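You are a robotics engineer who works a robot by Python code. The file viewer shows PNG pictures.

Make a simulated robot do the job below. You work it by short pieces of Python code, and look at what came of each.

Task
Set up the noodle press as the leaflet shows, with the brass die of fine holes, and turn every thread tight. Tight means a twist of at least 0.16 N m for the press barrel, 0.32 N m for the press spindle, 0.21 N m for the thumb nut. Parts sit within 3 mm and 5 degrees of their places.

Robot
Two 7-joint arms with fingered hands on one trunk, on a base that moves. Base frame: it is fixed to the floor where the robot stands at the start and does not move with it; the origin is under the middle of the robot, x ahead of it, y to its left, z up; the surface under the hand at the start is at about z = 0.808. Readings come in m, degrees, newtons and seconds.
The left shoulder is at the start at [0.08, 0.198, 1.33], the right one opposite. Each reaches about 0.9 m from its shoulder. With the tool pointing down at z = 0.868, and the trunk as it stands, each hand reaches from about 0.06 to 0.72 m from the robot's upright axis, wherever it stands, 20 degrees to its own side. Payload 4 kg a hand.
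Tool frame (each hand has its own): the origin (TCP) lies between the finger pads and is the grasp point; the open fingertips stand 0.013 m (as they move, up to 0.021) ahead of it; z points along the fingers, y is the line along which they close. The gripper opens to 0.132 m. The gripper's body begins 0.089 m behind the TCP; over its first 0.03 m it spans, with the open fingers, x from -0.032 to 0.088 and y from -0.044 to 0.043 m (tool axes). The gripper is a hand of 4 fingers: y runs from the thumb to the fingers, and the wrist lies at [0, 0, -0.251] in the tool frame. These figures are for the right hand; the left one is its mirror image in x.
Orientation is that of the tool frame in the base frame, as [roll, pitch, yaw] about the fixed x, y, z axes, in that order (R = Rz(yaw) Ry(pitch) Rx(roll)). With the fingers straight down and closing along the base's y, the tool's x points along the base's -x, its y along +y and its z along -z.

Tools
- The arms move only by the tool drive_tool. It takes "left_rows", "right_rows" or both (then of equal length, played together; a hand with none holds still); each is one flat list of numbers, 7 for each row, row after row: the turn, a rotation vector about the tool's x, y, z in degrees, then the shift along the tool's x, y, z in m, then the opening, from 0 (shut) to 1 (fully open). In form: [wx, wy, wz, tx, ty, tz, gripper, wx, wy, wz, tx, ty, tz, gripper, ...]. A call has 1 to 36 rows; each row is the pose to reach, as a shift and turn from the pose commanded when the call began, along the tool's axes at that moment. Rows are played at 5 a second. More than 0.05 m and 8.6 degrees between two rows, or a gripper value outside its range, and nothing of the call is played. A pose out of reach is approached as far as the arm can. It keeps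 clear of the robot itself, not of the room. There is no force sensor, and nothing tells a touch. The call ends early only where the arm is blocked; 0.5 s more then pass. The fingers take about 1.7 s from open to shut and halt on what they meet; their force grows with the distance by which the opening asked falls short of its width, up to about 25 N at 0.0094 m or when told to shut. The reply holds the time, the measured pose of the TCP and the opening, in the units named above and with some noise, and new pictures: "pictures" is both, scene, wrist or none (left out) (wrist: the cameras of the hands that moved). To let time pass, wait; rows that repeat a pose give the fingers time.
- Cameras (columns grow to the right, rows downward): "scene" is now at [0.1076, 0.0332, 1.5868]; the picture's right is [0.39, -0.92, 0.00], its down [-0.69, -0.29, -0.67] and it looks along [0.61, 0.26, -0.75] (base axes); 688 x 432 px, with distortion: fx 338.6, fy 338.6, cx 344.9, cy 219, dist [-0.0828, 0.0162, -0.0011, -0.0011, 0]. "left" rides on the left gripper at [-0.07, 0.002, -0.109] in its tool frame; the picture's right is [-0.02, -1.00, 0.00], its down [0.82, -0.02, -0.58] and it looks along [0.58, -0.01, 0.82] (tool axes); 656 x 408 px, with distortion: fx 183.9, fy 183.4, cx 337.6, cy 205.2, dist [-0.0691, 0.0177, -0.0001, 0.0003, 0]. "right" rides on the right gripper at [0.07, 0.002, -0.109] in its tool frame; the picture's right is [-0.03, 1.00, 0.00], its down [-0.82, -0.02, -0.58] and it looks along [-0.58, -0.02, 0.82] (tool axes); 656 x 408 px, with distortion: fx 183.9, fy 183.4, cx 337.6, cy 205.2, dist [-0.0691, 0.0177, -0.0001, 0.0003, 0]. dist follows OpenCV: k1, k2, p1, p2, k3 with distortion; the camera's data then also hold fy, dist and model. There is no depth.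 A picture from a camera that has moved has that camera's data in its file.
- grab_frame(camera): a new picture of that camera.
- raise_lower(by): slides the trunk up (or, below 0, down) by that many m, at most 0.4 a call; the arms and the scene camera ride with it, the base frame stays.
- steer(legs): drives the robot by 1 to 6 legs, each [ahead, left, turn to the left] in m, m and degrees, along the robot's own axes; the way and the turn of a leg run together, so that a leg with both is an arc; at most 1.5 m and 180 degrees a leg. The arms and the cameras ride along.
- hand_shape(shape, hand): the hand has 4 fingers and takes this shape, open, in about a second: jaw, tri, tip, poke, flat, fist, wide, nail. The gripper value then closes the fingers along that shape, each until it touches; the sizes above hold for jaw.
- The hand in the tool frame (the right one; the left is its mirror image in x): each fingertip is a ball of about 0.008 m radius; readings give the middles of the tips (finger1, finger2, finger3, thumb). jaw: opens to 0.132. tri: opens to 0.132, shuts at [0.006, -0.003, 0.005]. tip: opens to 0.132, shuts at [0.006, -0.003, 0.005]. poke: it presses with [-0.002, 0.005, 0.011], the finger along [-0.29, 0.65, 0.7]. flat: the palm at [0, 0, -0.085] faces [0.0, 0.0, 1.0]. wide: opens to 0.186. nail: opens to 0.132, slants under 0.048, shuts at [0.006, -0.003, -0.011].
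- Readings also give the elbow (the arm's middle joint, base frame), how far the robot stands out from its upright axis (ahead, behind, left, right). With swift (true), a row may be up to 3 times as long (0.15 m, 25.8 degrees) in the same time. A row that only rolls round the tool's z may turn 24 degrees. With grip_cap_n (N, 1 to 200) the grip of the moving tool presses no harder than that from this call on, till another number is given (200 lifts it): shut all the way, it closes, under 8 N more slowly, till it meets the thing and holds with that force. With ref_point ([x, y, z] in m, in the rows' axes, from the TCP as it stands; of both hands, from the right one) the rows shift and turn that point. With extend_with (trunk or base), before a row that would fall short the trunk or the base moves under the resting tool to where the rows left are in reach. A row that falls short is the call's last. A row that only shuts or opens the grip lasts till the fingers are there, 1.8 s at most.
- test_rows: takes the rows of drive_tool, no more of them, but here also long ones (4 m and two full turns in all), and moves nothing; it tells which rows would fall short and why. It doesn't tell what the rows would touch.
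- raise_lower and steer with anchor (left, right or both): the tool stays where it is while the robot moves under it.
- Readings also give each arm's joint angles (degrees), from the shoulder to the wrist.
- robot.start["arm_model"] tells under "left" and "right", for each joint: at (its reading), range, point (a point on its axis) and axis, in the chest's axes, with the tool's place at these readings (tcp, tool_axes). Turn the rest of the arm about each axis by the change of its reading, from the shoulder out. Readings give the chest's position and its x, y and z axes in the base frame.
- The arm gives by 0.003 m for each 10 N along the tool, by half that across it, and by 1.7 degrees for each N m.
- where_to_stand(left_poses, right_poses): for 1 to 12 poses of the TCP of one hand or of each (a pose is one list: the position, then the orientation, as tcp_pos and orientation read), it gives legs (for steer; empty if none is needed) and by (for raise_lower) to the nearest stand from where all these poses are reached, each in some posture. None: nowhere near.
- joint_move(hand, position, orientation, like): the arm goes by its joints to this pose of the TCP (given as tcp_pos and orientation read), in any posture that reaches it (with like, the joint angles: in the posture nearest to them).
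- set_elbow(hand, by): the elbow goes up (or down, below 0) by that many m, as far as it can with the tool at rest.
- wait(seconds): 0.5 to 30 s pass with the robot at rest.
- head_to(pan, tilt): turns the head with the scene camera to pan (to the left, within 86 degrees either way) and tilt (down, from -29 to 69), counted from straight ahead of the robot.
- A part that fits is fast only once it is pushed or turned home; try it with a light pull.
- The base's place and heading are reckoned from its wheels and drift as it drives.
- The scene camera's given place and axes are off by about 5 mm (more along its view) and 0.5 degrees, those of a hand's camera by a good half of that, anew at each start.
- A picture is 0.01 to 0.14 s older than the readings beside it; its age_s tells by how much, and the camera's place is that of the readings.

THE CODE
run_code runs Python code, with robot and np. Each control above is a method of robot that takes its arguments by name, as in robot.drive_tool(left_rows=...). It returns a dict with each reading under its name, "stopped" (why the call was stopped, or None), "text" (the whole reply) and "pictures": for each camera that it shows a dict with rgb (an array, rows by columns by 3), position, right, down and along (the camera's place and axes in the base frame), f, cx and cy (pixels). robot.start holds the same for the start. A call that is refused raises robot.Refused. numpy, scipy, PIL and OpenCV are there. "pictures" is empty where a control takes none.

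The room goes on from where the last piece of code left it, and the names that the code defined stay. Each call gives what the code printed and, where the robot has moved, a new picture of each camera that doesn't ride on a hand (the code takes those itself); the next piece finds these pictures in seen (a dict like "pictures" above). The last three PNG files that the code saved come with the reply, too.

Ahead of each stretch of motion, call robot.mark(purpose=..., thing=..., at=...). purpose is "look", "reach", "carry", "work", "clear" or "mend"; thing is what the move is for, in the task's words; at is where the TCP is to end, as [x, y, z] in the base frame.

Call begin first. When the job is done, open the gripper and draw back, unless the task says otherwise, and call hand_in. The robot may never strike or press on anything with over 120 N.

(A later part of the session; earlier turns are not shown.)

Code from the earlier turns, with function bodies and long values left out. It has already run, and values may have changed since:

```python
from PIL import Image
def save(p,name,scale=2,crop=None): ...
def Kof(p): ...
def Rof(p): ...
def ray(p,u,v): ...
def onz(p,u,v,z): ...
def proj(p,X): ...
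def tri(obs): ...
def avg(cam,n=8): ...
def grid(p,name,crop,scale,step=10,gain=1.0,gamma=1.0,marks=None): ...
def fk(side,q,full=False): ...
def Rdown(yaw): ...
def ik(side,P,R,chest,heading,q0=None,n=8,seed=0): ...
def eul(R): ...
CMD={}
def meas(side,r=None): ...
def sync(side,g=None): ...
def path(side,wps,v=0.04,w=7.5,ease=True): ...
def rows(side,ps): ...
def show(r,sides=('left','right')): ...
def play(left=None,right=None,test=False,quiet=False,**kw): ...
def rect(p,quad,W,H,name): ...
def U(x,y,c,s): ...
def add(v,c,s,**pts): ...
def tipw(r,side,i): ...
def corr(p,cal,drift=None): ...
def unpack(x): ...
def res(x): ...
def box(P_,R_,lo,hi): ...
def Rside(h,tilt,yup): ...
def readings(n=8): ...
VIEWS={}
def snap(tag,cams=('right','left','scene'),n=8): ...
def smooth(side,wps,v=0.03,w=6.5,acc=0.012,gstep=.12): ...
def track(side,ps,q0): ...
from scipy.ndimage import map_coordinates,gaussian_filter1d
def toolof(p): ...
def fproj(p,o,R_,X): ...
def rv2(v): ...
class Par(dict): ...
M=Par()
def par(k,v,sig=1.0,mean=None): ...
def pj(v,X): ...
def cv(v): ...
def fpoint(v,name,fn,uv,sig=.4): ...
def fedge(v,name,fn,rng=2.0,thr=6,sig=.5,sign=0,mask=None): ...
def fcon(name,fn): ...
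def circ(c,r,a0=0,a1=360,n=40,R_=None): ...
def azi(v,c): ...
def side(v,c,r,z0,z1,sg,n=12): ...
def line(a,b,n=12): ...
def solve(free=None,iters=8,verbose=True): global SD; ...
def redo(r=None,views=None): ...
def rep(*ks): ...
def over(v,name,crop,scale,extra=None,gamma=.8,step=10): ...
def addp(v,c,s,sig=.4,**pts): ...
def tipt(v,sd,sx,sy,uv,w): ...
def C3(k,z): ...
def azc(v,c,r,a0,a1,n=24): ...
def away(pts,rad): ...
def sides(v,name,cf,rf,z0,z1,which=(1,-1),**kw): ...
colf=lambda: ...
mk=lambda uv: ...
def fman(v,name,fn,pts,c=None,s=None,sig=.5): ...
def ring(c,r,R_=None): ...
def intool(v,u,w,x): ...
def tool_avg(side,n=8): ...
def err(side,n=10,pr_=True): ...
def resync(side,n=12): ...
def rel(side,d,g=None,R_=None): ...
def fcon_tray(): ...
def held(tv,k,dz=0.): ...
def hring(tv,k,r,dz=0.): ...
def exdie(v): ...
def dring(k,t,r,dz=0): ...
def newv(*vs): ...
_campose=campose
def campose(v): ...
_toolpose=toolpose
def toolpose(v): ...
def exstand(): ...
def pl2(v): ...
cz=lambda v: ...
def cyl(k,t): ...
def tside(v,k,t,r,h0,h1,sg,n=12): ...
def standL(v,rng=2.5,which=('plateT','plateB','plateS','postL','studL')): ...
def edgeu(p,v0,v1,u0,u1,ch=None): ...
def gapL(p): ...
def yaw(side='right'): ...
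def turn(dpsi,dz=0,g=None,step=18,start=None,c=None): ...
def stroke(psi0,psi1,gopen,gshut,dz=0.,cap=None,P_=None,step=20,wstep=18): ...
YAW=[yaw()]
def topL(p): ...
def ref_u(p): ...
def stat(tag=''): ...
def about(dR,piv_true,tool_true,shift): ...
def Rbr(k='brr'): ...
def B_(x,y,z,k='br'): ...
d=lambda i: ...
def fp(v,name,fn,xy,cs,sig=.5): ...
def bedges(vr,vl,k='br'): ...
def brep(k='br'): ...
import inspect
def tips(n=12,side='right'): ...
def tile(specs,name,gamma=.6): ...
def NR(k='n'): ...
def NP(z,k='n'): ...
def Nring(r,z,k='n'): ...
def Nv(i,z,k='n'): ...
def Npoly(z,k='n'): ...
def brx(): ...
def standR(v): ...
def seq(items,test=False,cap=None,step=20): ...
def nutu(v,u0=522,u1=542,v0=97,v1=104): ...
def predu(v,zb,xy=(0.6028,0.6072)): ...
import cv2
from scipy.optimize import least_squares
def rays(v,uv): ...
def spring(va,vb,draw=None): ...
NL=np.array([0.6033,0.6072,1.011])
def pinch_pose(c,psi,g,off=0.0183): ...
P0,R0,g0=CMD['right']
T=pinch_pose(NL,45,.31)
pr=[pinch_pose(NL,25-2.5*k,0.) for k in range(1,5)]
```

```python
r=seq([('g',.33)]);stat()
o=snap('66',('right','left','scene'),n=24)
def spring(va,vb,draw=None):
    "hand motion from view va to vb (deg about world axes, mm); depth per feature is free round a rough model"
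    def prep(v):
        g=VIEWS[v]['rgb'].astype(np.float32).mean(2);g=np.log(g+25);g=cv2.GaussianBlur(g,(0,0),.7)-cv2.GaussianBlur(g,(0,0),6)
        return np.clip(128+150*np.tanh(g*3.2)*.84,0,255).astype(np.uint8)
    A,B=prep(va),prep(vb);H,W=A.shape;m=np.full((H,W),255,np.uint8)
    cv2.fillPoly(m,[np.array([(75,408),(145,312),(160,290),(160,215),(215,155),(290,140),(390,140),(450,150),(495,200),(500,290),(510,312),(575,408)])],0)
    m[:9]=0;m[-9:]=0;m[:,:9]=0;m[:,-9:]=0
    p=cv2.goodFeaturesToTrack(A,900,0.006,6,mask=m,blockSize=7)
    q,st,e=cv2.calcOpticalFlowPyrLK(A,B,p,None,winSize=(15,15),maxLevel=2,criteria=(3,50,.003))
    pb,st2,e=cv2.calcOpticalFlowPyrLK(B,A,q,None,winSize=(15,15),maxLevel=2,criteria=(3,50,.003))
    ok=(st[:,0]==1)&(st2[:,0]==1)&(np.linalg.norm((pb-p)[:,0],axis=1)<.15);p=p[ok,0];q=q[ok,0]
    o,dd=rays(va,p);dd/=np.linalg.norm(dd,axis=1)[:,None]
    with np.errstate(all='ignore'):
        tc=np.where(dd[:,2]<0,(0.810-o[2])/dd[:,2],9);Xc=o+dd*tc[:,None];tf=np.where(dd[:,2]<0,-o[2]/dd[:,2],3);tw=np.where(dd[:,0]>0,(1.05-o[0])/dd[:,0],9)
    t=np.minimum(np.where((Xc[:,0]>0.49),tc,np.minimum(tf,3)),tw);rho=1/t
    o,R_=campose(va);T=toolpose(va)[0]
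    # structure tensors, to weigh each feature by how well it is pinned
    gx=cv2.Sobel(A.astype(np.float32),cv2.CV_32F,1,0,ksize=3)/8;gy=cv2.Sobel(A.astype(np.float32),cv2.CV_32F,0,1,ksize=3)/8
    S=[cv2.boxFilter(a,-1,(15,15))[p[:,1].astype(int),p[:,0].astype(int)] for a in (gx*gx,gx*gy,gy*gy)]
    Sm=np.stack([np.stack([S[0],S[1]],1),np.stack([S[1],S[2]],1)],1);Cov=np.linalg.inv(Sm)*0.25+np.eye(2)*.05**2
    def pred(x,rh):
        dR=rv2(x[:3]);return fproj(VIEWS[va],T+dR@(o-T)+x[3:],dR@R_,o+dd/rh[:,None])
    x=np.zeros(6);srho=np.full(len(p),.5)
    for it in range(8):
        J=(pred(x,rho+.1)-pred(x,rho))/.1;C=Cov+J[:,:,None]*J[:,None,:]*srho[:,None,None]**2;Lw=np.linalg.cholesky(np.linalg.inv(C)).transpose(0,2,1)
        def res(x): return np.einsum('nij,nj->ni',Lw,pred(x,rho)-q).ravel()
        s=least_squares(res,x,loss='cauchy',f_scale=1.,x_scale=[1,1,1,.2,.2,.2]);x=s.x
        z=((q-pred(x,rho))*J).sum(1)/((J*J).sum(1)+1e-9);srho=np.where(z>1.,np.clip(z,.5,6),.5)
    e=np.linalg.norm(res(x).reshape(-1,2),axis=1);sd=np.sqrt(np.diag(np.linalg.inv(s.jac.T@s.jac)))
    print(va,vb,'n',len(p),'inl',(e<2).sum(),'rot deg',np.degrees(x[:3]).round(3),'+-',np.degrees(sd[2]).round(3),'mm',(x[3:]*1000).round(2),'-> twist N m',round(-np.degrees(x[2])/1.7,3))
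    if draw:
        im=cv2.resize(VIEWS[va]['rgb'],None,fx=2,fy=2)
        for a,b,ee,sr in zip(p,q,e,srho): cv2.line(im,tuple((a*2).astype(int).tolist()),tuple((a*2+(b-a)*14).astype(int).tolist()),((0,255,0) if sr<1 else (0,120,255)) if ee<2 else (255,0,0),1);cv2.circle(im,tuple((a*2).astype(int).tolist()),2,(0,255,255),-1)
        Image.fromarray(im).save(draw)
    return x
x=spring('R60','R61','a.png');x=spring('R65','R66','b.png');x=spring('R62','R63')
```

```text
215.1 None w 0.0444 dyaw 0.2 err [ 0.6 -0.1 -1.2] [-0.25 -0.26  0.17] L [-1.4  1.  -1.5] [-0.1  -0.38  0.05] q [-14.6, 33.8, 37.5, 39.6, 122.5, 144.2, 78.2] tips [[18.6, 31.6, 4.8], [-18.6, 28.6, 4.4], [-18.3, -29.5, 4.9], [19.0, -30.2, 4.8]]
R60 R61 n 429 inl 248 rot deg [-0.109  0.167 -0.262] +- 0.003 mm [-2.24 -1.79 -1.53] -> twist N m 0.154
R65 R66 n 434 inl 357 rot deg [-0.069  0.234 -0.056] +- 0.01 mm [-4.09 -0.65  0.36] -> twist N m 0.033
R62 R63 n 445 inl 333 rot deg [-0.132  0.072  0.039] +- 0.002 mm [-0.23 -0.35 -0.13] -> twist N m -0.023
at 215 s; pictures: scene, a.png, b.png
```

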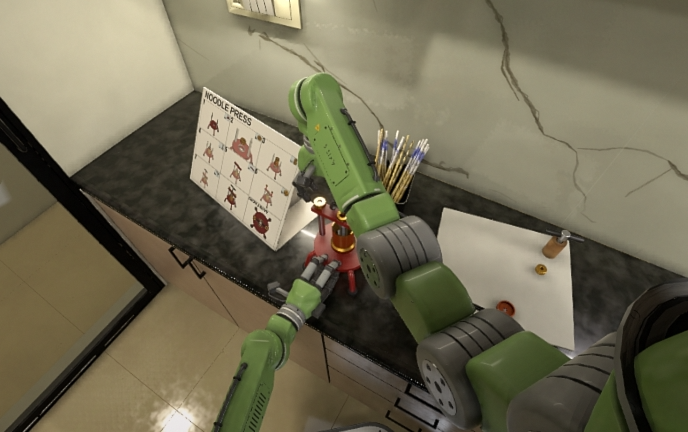

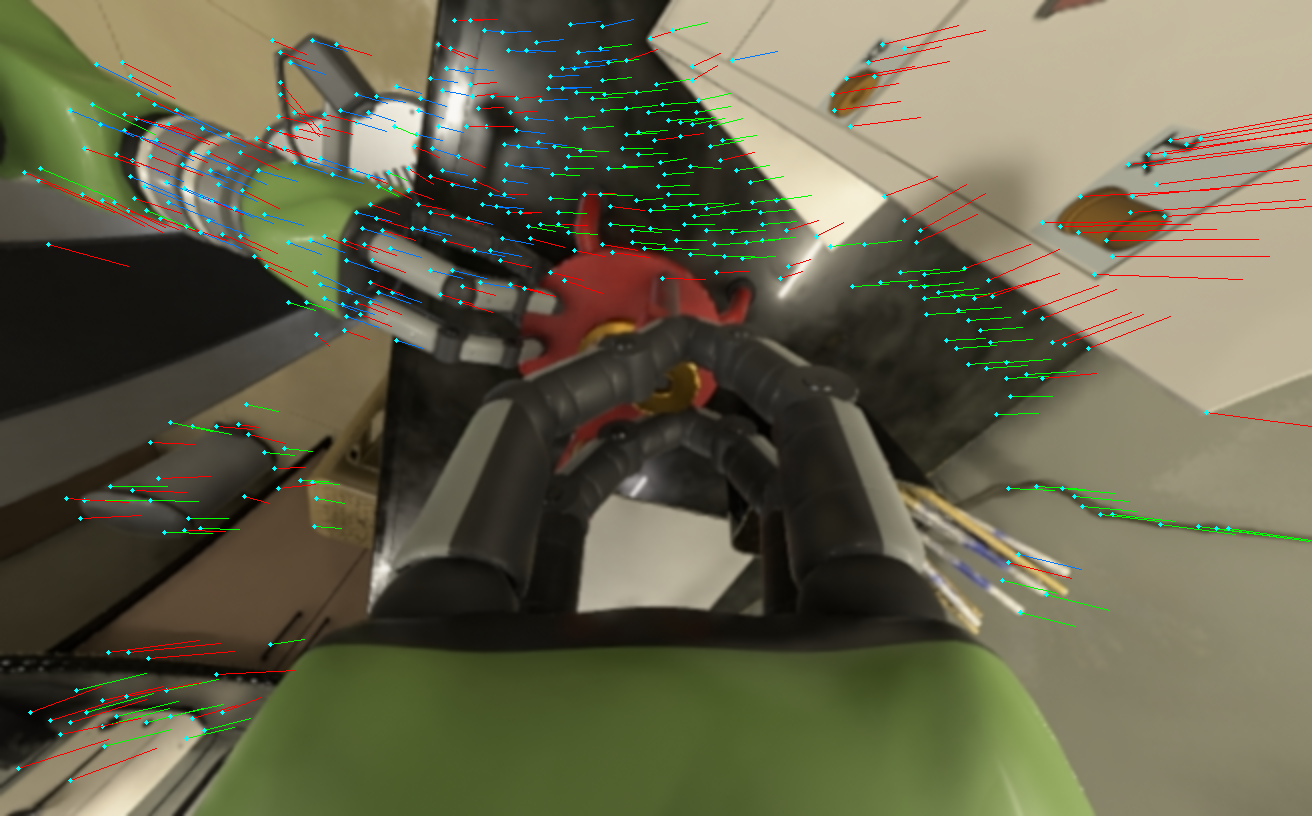

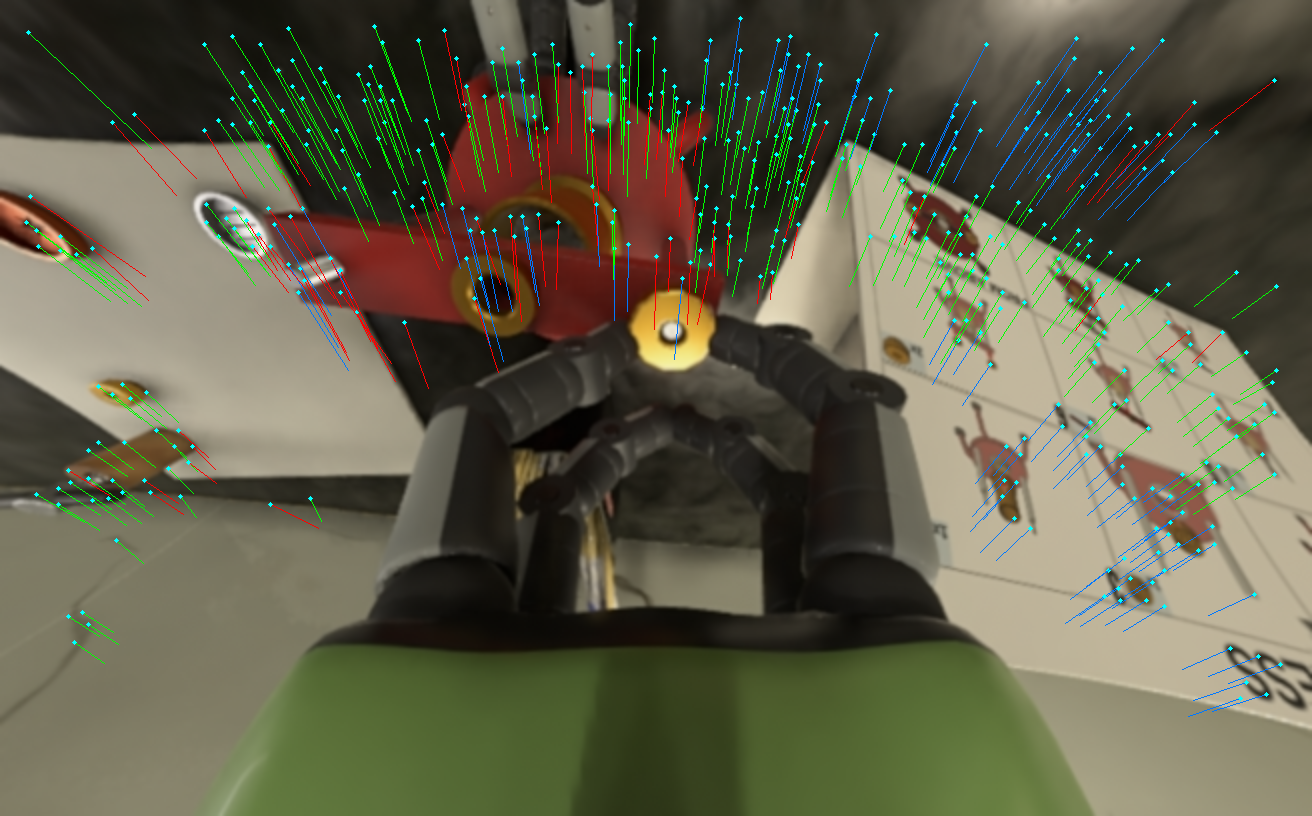

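```python
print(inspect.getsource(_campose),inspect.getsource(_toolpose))
def camrel(v):
    o,R_=campose(v);P_,Rt=toolpose(v);return Rt.T@(o-P_),Rt.T@R_
CR=camrel('R66')
def cmdcam(v,x=np.zeros(6)):
    P_,Rt,_=VIEWS[v]['cmd']['right'];Rt=rv2(x[:3])@Rt;return P_+x[3:]+Rt@CR[0],Rt@CR[1]
GX,GY=np.meshgrid(np.arange(0.42,1.02,.0015),np.arange(0.05,0.95,.0015));ZC=0.809
def rect(v,x=np.zeros(6)):
    o,R_=cmdcam(v,x);X=np.c_[GX.ravel(),GY.ravel(),np.full(GX.size,ZC)];c=(X-o)@R_;uv=fproj(VIEWS[v],o,R_,X).astype(np.float32)
    bad=(c[:,2]<.05)|(np.hypot(c[:,0],c[:,1])>2.2*c[:,2]);uv[bad]=-99
    g=np.log(VIEWS[v]['rgb'].astype(np.float32).mean(2)+25);m=np.full(g.shape,1,np.uint8)
    cv2.fillPoly(m,[np.array([(75,408),(145,312),(160,290),(160,215),(215,155),(290,140),(390,140),(450,150),(495,200),(500,290),(510,312),(575,408)])],0)
    U_,V_=uv[:,0].reshape(GX.shape),uv[:,1].reshape(GX.shape)
    g=cv2.remap(g,U_,V_,cv2.INTER_CUBIC,borderMode=cv2.BORDER_REPLICATE);m=cv2.remap(m,U_,V_,cv2.INTER_NEAREST)
    g=cv2.GaussianBlur(g,(0,0),1.2)-cv2.GaussianBlur(g,(0,0),6)
    return np.clip(128+126*np.tanh(g*7),0,255).astype(np.uint8),cv2.erode(m,np.ones((15,15),np.uint8))
def dev(va,vb,draw=None,quiet=False):
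    "deviation of the hand from its commanded pose in vb, taking va as none"
    A,ma=rect(va);x=np.zeros(6)
    for rep_ in range(2):
        B,mb=rect(vb,x);p=cv2.goodFeaturesToTrack(A,1500,0.002,5,mask=ma&mb,blockSize=9)
        q,st,e=cv2.calcOpticalFlowPyrLK(A,B,p,p.copy(),winSize=(19,19),maxLevel=1,criteria=(3,50,.003),flags=cv2.OPTFLOW_USE_INITIAL_FLOW)
        p=p[:,0];q=q[:,0];cc=np.array([np.corrcoef(cv2.getRectSubPix(A,(19,19),tuple(map(float,a))).ravel(),cv2.getRectSubPix(B,(19,19),tuple(map(float,b))).ravel())[0,1] for a,b in zip(p,q)])
        ok=(st[:,0]==1)&(cc>.8)&(np.linalg.norm(p-q,axis=1)<(5 if rep_==0 else 1.2));p=p[ok];q=q[ok]
        W=lambda p:np.c_[0.42+p[:,0]*.0015,0.05+p[:,1]*.0015,np.full(len(p),ZC)]
        uv=fproj(VIEWS[vb],*cmdcam(vb,x),W(q));X=W(p);res=lambda x:(fproj(VIEWS[vb],*cmdcam(vb,x),X)-uv).ravel()
        for fs in (.6,.2): s=least_squares(res,x,loss='cauchy',f_scale=fs,x_scale=[1,1,1,.2,.2,.2]);x=s.x
    e=np.linalg.norm(res(x).reshape(-1,2),axis=1);sd=np.sqrt(np.diag(np.linalg.inv(s.jac.T@s.jac)))*.3
    if not quiet: print(va,vb,'n',len(p),'inl',(e<.35).sum(),'deg',np.degrees(x[:3]).round(3),'+-',np.degrees(sd[2]).round(3),'mm',(x[3:]*1000).round(2))
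    if draw:
        im=np.dstack([A*ma,B*mb,B*mb]).copy()
        for a,ee in zip(p,e): cv2.circle(im,tuple(a.astype(int).tolist()),2,(0,255,0) if ee<.35 else (255,0,255),-1)
        Image.fromarray(cv2.resize(im,None,fx=1.6,fy=1.6)).save(draw)
    return x
a=dev('R66','R65');b=dev('R66','R64','a.png');c_=dev('R66','R62');e_=dev('R62','R64');f_=dev('R61','R60');g_=dev('R66','R59')
```

```text
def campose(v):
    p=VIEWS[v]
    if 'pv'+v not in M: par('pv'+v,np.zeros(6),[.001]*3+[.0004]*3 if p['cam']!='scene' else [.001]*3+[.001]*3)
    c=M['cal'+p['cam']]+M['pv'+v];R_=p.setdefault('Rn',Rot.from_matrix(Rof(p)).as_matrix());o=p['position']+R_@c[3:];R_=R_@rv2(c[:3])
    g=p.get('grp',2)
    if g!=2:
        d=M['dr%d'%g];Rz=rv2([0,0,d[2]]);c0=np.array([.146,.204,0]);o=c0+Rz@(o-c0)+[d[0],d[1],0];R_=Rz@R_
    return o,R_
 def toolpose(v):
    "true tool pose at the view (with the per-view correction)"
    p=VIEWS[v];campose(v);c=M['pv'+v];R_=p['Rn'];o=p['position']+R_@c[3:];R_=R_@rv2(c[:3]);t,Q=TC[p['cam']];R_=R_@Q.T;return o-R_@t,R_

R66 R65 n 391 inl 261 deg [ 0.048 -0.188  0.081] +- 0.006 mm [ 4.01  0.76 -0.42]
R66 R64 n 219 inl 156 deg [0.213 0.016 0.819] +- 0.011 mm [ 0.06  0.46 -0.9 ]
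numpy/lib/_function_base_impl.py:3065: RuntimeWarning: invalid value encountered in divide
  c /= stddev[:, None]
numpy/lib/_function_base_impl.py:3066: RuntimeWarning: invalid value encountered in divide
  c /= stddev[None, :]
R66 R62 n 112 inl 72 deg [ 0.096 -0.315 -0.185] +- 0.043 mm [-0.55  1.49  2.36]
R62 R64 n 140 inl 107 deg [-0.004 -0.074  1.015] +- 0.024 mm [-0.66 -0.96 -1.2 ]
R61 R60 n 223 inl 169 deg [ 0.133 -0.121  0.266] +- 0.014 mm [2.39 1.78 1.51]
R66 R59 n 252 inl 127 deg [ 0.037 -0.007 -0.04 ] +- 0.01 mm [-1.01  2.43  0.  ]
at 215 s; pictures: a.png
```

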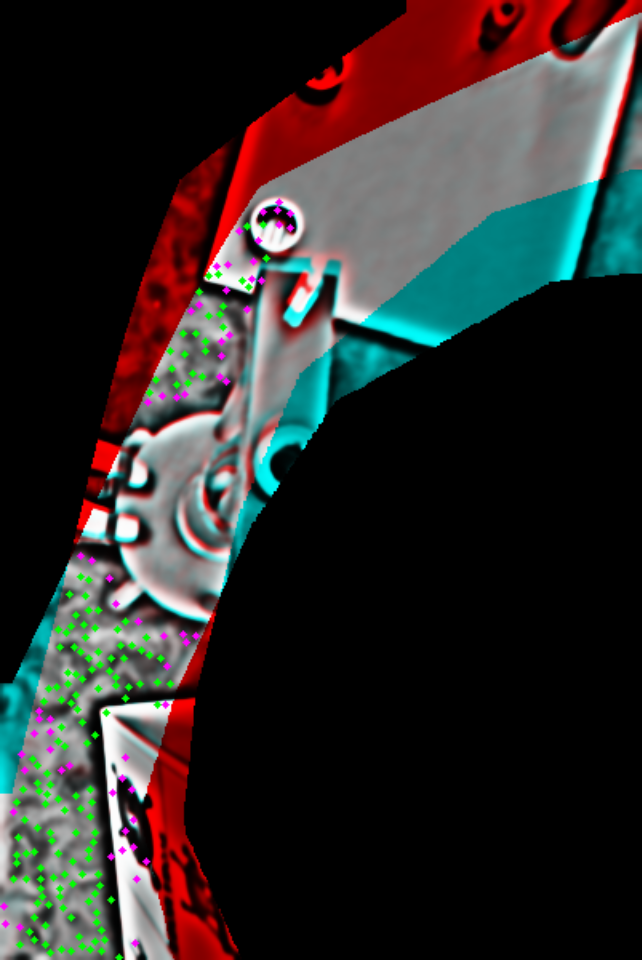

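```python
N2=np.r_[M['nut2'][:2],0.868]
T=pinch_pose(N2,196,.31)
P0=CMD['right'][0]
wps=[(P0+[0.003,-0.003,0.035],Rdown(20),.31,.022),((0.665,0.51,1.06),Rdown(52),.31,.035),((0.725,0.37,1.04),Rdown(95),.31,.04),((0.81,0.20,0.985),Rdown(148),.31,.04),(T[0]+[-0.003,0.008,0.055],Rdown(190),.31,.035),(T[0],T[1],.31,.022)]
pr=smooth('right',wps,w=8.2);print(len(pr))
t=play(right=pr,test=True)
if 'every row is in reach' in t['text']:
    robot.mark(purpose='reach',thing='thumb nut',at=[float(x) for x in T[0].round(4)])
    r=play(right=pr,quiet=True);YAW[0]=196;stat()
    o=snap('67',n=12);newv('R67','L67','S67')
    over('R67','a.png',(277,100,397,220),8,ring(M['nut2'],0.0144)[::3],gamma=.7)
    Image.fromarray(VIEWS['R67']['rgb']).resize((1312,816),Image.BICUBIC).save('c.png')
```

```text
27
right hand would fall short: row 26, 27 (row 26: joint 7 at its end (1 is at the shoulder); short by 0.002 m and 29.0 degrees; another posture of the arm reaches the last pose; with extend_with the robot looks for a place from which the rows are in reach)
right fingertips at the last pose, as now bent (base frame): [[0.885, 0.064, 0.863], [0.85, 0.057, 0.863], [0.834, 0.114, 0.863], [0.869, 0.124, 0.863]]
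at 215 s; pictures: scene
```

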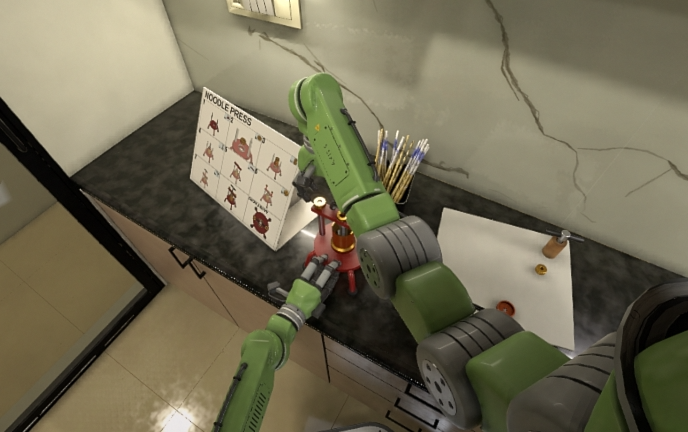

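```python
_rows0=rows
def rows(side,ps):
    a=np.array(_rows0(side,ps),float).reshape(-1,7);prev=np.zeros(3)
    for r_ in a:
        n=np.linalg.norm(r_[:3])
        if n>90:
            alt=r_[:3]/n*(n-360)
            if np.linalg.norm(alt-prev)<np.linalg.norm(r_[:3]-prev): r_[:3]=alt
        prev=r_[:3].copy()
    return [float(x) for x in a.ravel()]
t=play(right=pr,test=True)
if 'every row is in reach' in t['text']:
    robot.mark(purpose='reach',thing='thumb nut',at=[float(x) for x in T[0].round(4)])
    r=play(right=pr,quiet=True);YAW[0]=196;stat()
    o=snap('67',n=12);newv('R67','L67','S67')
    over('R67','a.png',(277,100,397,220),8,ring(M['nut2'],0.0144)[::3],gamma=.7)
    Image.fromarray(VIEWS['R67']['rgb']).resize((1312,816),Image.BICUBIC).save('c.png')
```

```text
every row is in reach
right fingertips at the last pose, as now bent (base frame): [[0.885, 0.064, 0.863], [0.85, 0.057, 0.863], [0.834, 0.114, 0.863], [0.869, 0.124, 0.863]]
 221.7 None w 0.0414 dyaw -0.3 err [-0.3 -2.  -0.2] [-0.14  0.01 -0.24] L [-1.2  0.9 -1.4] [-0.07 -0.35  0.12] q [49.7, 13.1, 57.9, 18.9, 144.7, 109.3, -144.5] tips [[18.4, 29.1, 5.1], [-18.6, 28.6, 4.4], [-17.8, -28.4, 6.0], [18.6, -28.6, 4.8]]
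at 222 s; pictures: scene, a.png, c.png
```

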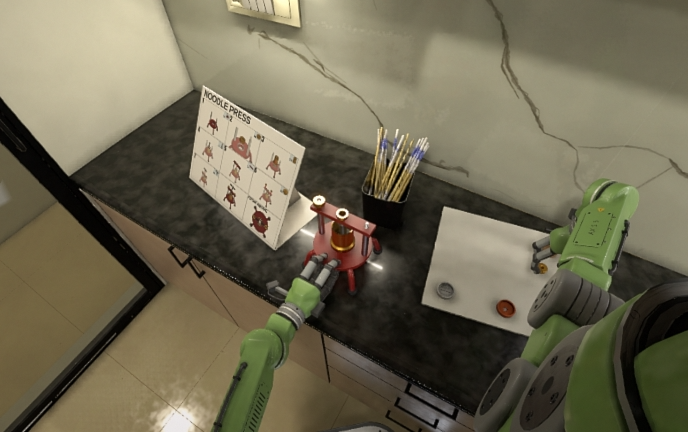

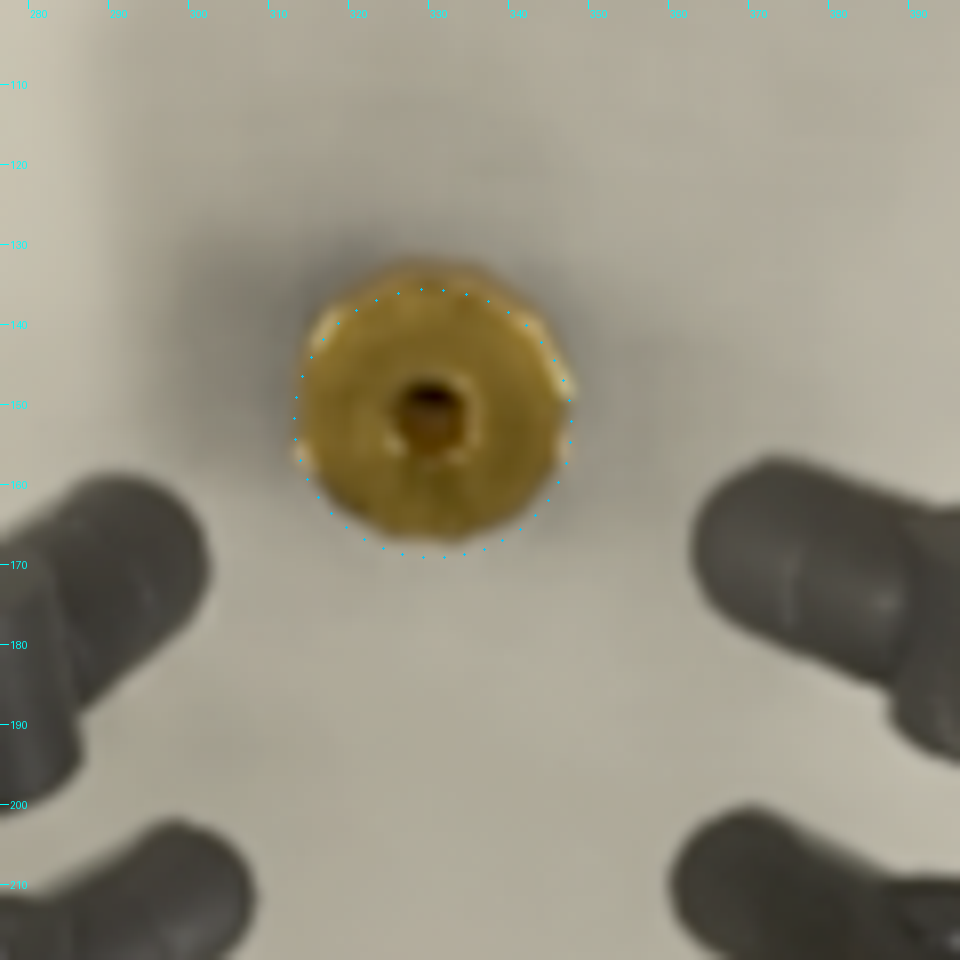

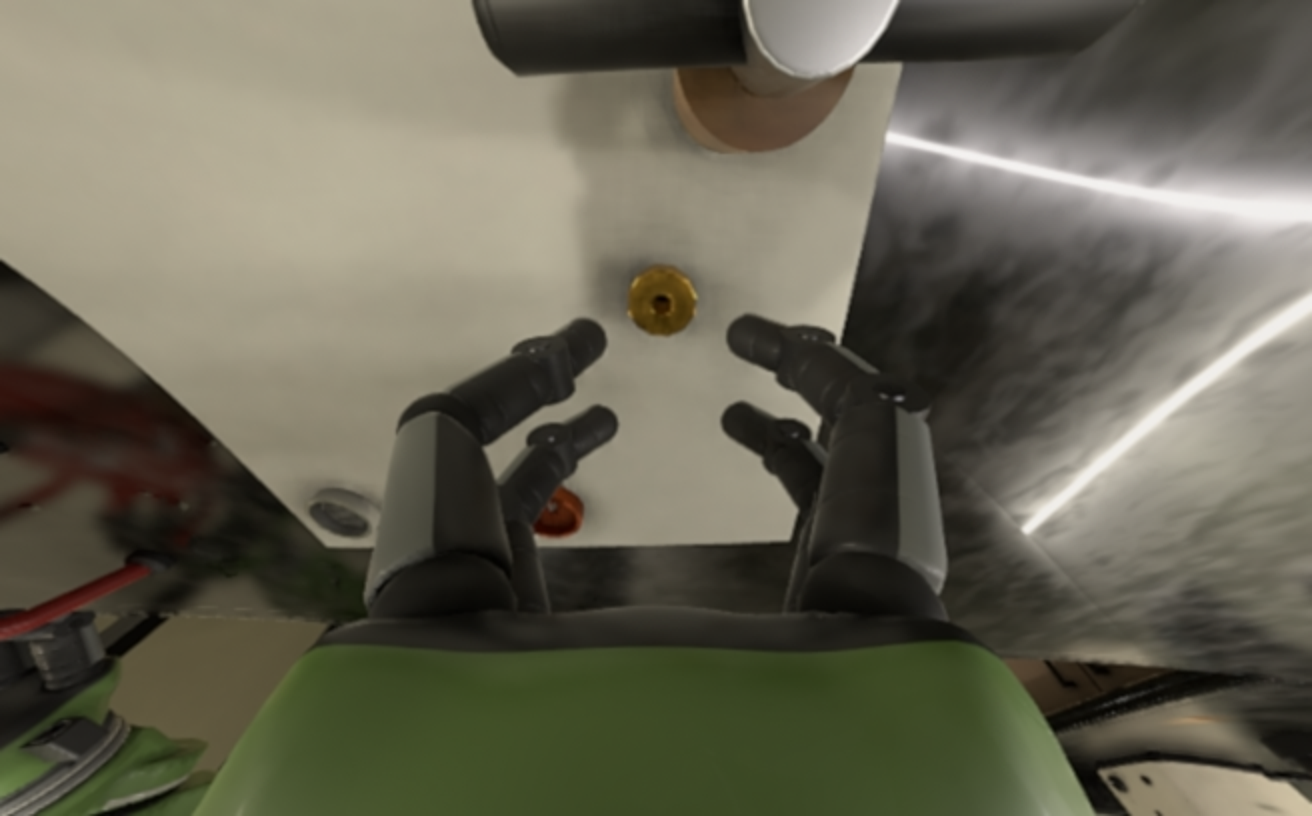

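```python
v='R67'
o,dd=rays(v,[(330.3,151.4)]);X=o+dd[0]*(0.8328-o[2])/dd[0,2];print(X,toolpose(v)[0],M['nut2'])
# radial edge profile of the top face's far half
im=VIEWS[v]['rgb'].astype(float);ch=im[...,0]-im[...,2]
angs=np.arange(95,300,3.);rr=np.arange(.010,.018,.00005);out=[]
for a in angs:
    Q=X+rr[:,None]*np.array([np.cos(np.radians(a)),np.sin(np.radians(a)),0]);uv=pj(v,Q);pr_=map_coordinates(ch,[uv[:,1],uv[:,0]],order=3)
    g=gaussian_filter1d(pr_,6,order=1);out.append(rr[g.argmin()])
out=np.array(out);A=np.c_[np.ones(len(angs)),np.cos(np.radians(angs)),np.sin(np.radians(angs)),np.cos(np.radians(12*angs)),np.sin(np.radians(12*angs))]
co=np.linalg.lstsq(A,out,rcond=None)[0];print(co*1000,'vertex at',np.degrees(np.arctan2(co[4],co[3]))/12%30)
over(v,'a.png',(220,0,600,120),4,np.vstack([ring(M['spin'],.011)[::3],ring(C3('spin',.87),.018)[::3]]),gamma=.7)
for vv in ('R65','R23'):
    uv=pj(vv,M['spin'])[0];print(vv,uv)
over('R66','b.png',(0,195,110,285),11,np.vstack([ring(M['spin'],.011)[::6],ring(C3('spin',.87),.018)[::6]]),gamma=.7)
```

```text
[0.8771 0.0955 0.8328] [0.8577 0.0877 0.8678] [0.8755 0.0948 0.8327]
[14.2115  0.37   -0.135   0.1481 -0.0538] vertex at 28.33484132613402
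R65 [ 15.2378 253.8137]
R23 [-27088.4653 -25073.9569]
at 222 s; pictures: a.png, b.png
```

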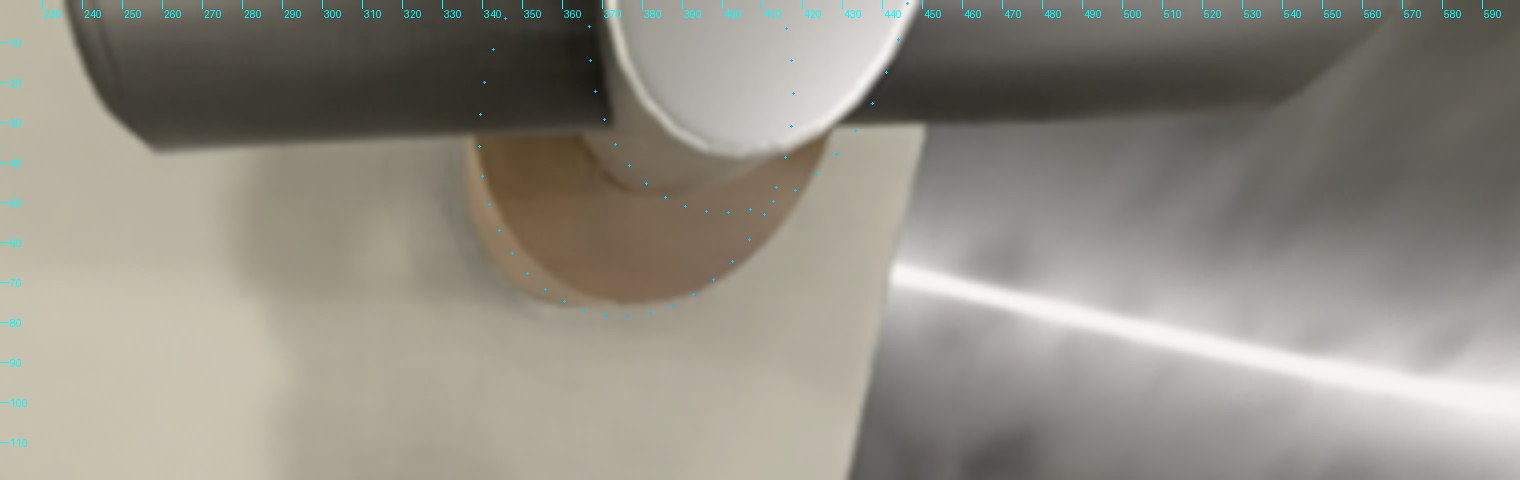

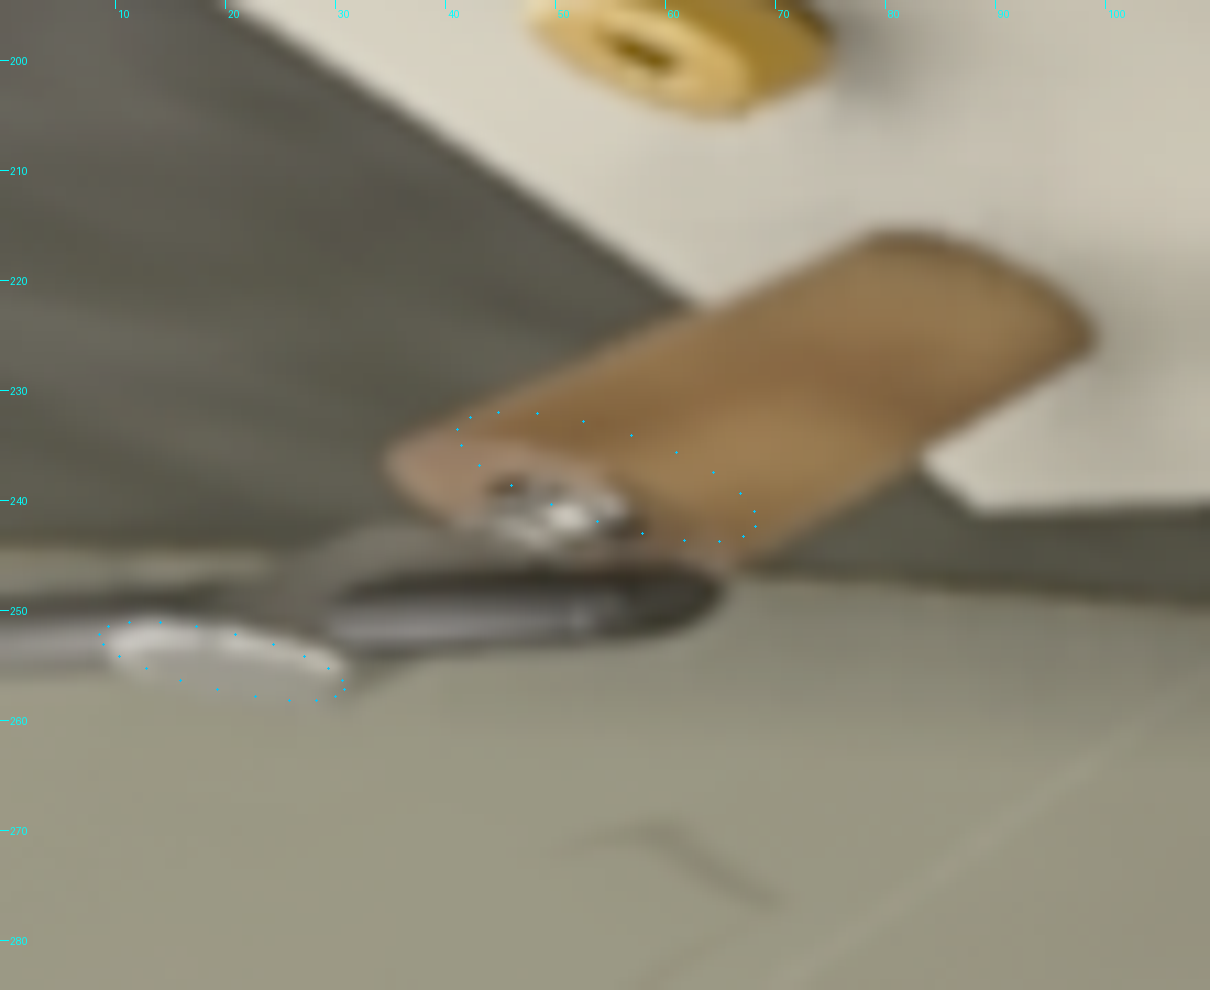

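```python
N2c=np.r_[CMD['right'][0][:2]+[0.0198,0.0077],0.8338]
T=pinch_pose(N2c,192,.27)
robot.mark(purpose='reach',thing='thumb nut',at=[float(x) for x in T[0].round(4)])
pr=smooth('right',[(T[0]+[0,0,.016],T[1],.29),T],v=0.011)
r=play(right=pr,quiet=True);YAW[0]=192;stat()
o=snap('68',('right',),n=12);newv('R68')
grid(VIEWS['R68'],'a.png',(277,130,397,230),8,10,gamma=.7)
```

```text
223.0 None w 0.0352 dyaw 0.1 err [ 0.6 -1.   0.9] [-0.2  -0.09  0.1 ] L [-1.4  0.9 -1.4] [-0.14 -0.35  0.16] q [49.2, 15.9, 50.3, 19.6, 147.6, 103.5, -137.6] tips [[18.2, 25.8, 5.7], [-18.1, 26.5, 4.9], [-17.9, -25.9, 4.7], [18.9, -26.3, 5.4]]
at 223 s; pictures: scene, a.png
```

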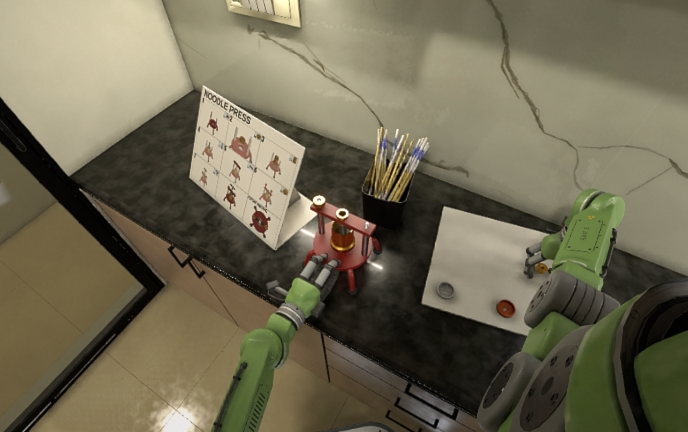

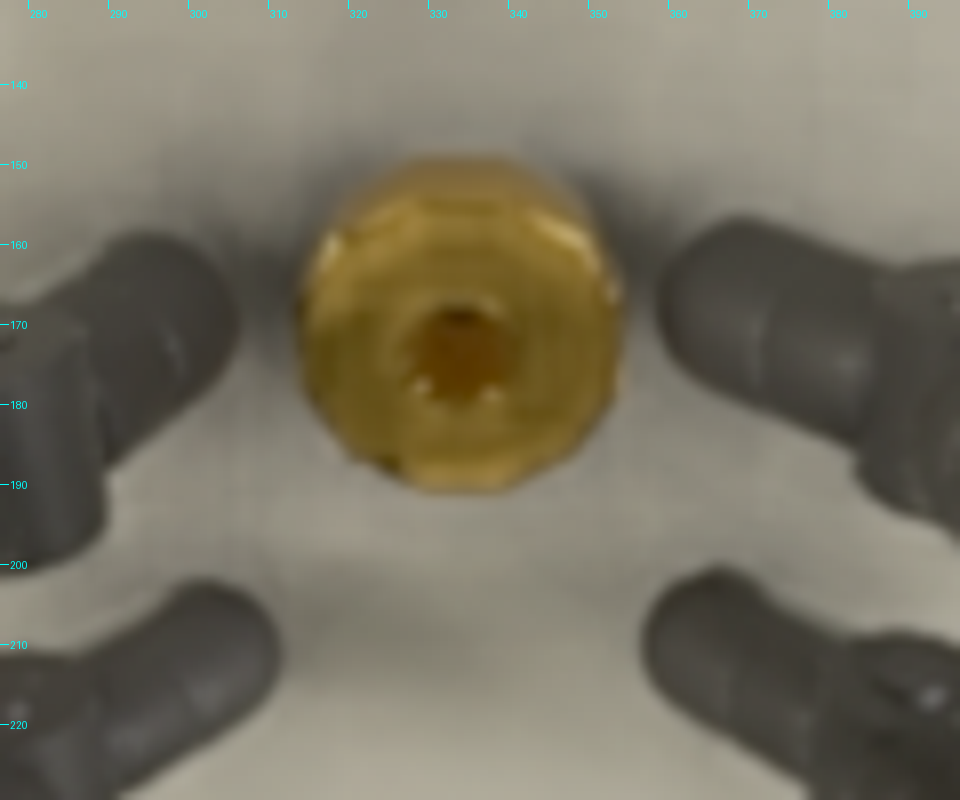

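```python
R_=CMD['right'][1];dv=R_@np.array([-0.0008,0.0008,0])
r=play(right=[rel('right',dv,.23),rel('right',dv,0.)],quiet=True,grip_cap_n=12);stat()
o=snap('69',('right',),n=8)
robot.mark(purpose='carry',thing='thumb nut',at=[0.62,0.50,1.04])
pr=smooth('right',[rel('right',(0,0,0.03))],v=0.01)
r=play(right=pr,quiet=True);stat()
o=snap('70',('right','scene'),n=12);newv('R70')
tile([('R69',(292,135,377,225),8),('R70',(292,135,377,225),8)],'a.png')
```

```text
224.1 None w 0.0246 dyaw 0.1 err [-0.4 -0.9 -0.3] [-0.12 -0.04  0.12] L [-1.4  0.9 -1.5] [-0.14 -0.36  0.15] q [49.3, 15.6, 50.5, 19.7, 147.6, 103.6, -137.7] tips [[18.2, 22.0, 4.8], [-17.9, 15.2, 5.5], [-17.2, -14.9, 5.0], [19.5, -22.7, 4.6]]
 226.0 None w 0.0 dyaw 0.1 err [-1.3 -0.9  0.9] [-0.1  -0.06  0.09] L [-1.4  0.9 -1.4] [-0.14 -0.36  0.15] q [49.3, 13.8, 56.1, 19.8, 145.0, 108.9, -140.3] tips [[18.3, 7.8, 4.8], [-18.3, 6.6, 7.0], [-18.3, -6.4, 6.0], [18.4, -9.6, 4.2]]
at 226 s; pictures: scene, t.png, a.png
```

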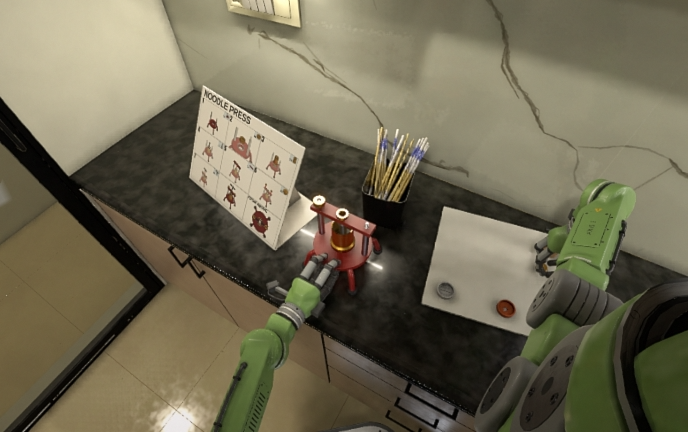

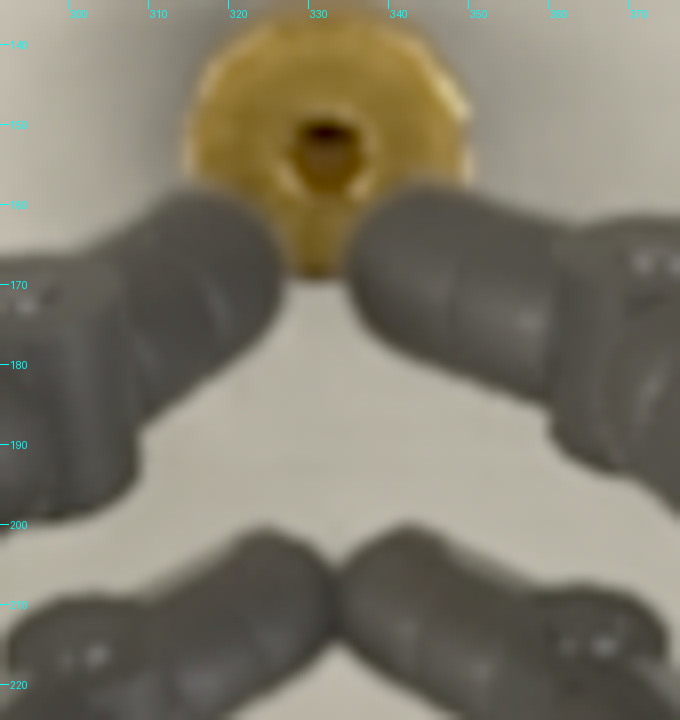

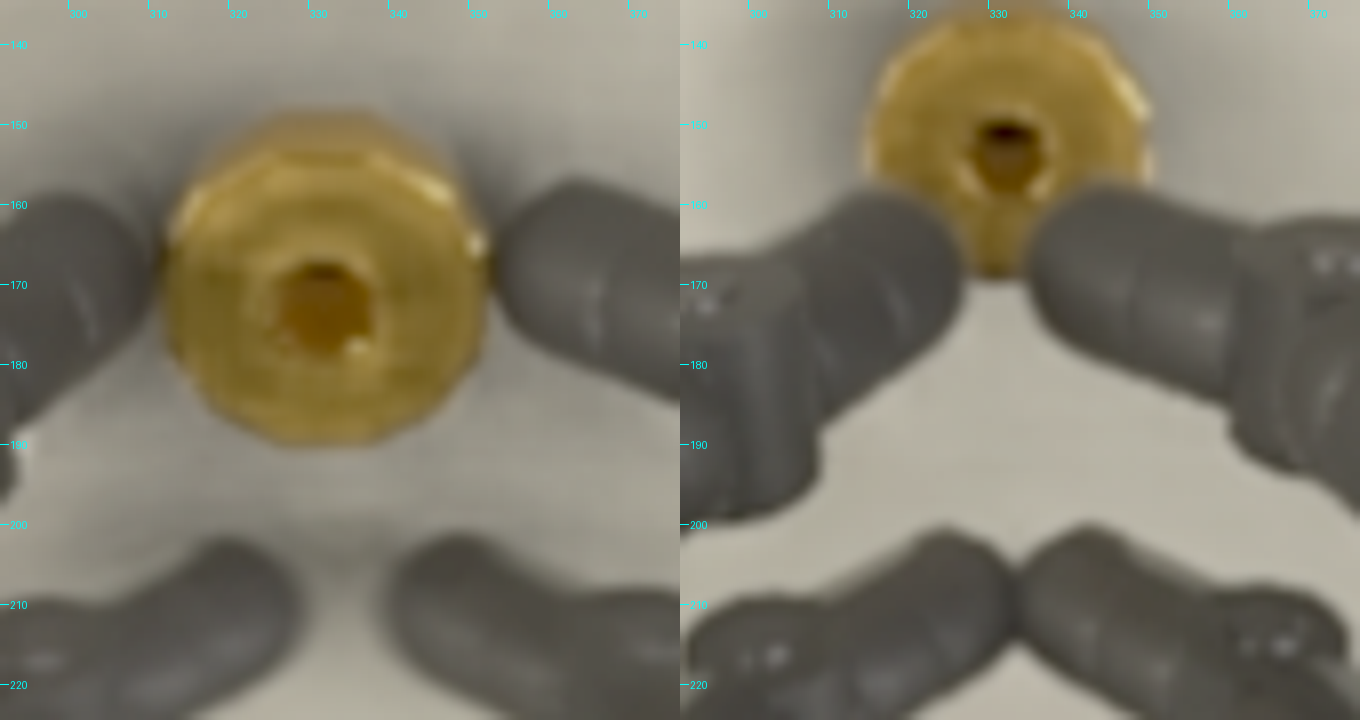

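```python
P0,R0,_=CMD['right'];Pg=P0-[0,0,0.0305]
robot.mark(purpose='mend',thing='thumb nut',at=[float(x) for x in Pg.round(4)])
pr=[(P0,R0,.28)]+[(P0+(Pg-P0)*f,R0,.28) for f in (.2,.55,.88,1.)]
r=play(right=pr,quiet=True);stat()
o=snap('71',('right',),n=8)
grid(VIEWS['R71'],'a.png',(277,130,397,230),8,10,gamma=.7)
```

```text
228.1 None w 0.0357 dyaw 0.1 err [-0.2 -0.  -0.5] [-0.17 -0.08  0.18] L [-1.4  0.9 -1.5] [-0.14 -0.36  0.15] q [49.3, 15.8, 50.2, 20.0, 147.5, 103.7, -137.8] tips [[17.5, 26.4, 4.9], [-18.2, 26.6, 6.8], [-18.0, -25.9, 5.3], [18.6, -26.6, 4.8]]
at 228 s; pictures: scene, a.png
```

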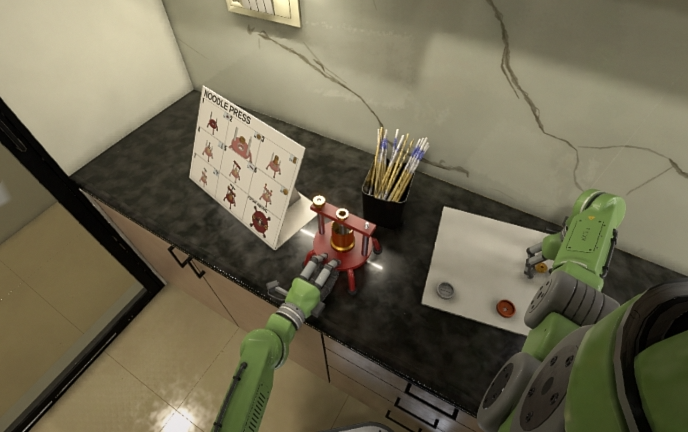

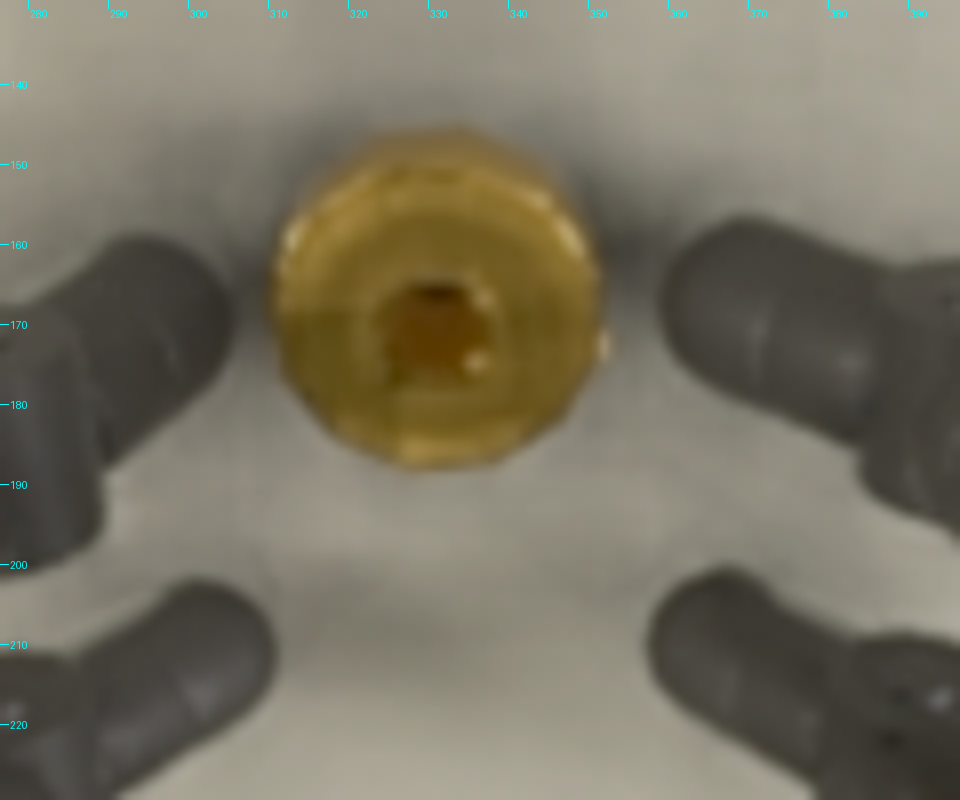

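```python
R_=CMD['right'][1];dv=R_@np.array([0.0006,-0.0004,0])
a=rel('right',dv,0.)
r=play(right=[rel('right',dv,.24),a]+[a]*5,quiet=True,grip_cap_n=12);stat()
o=snap('72',('right',),n=8)
grid(VIEWS['R72'],'a.png',(277,130,397,230),8,10,gamma=.7)
```

```text
230.4 None w 0.0161 dyaw 0.1 err [-0.1 -0.7  0.7] [-0.17 -0.04  0.11] L [-1.4  0.9 -1.4] [-0.14 -0.36  0.16] q [49.2, 15.9, 50.0, 20.0, 147.5, 103.7, -137.7] tips [[18.1, 17.2, 5.0], [-18.1, 4.9, 4.4], [-18.3, -5.3, 4.1], [17.8, -19.2, 5.2]]
at 230 s; pictures: scene, a.png
```

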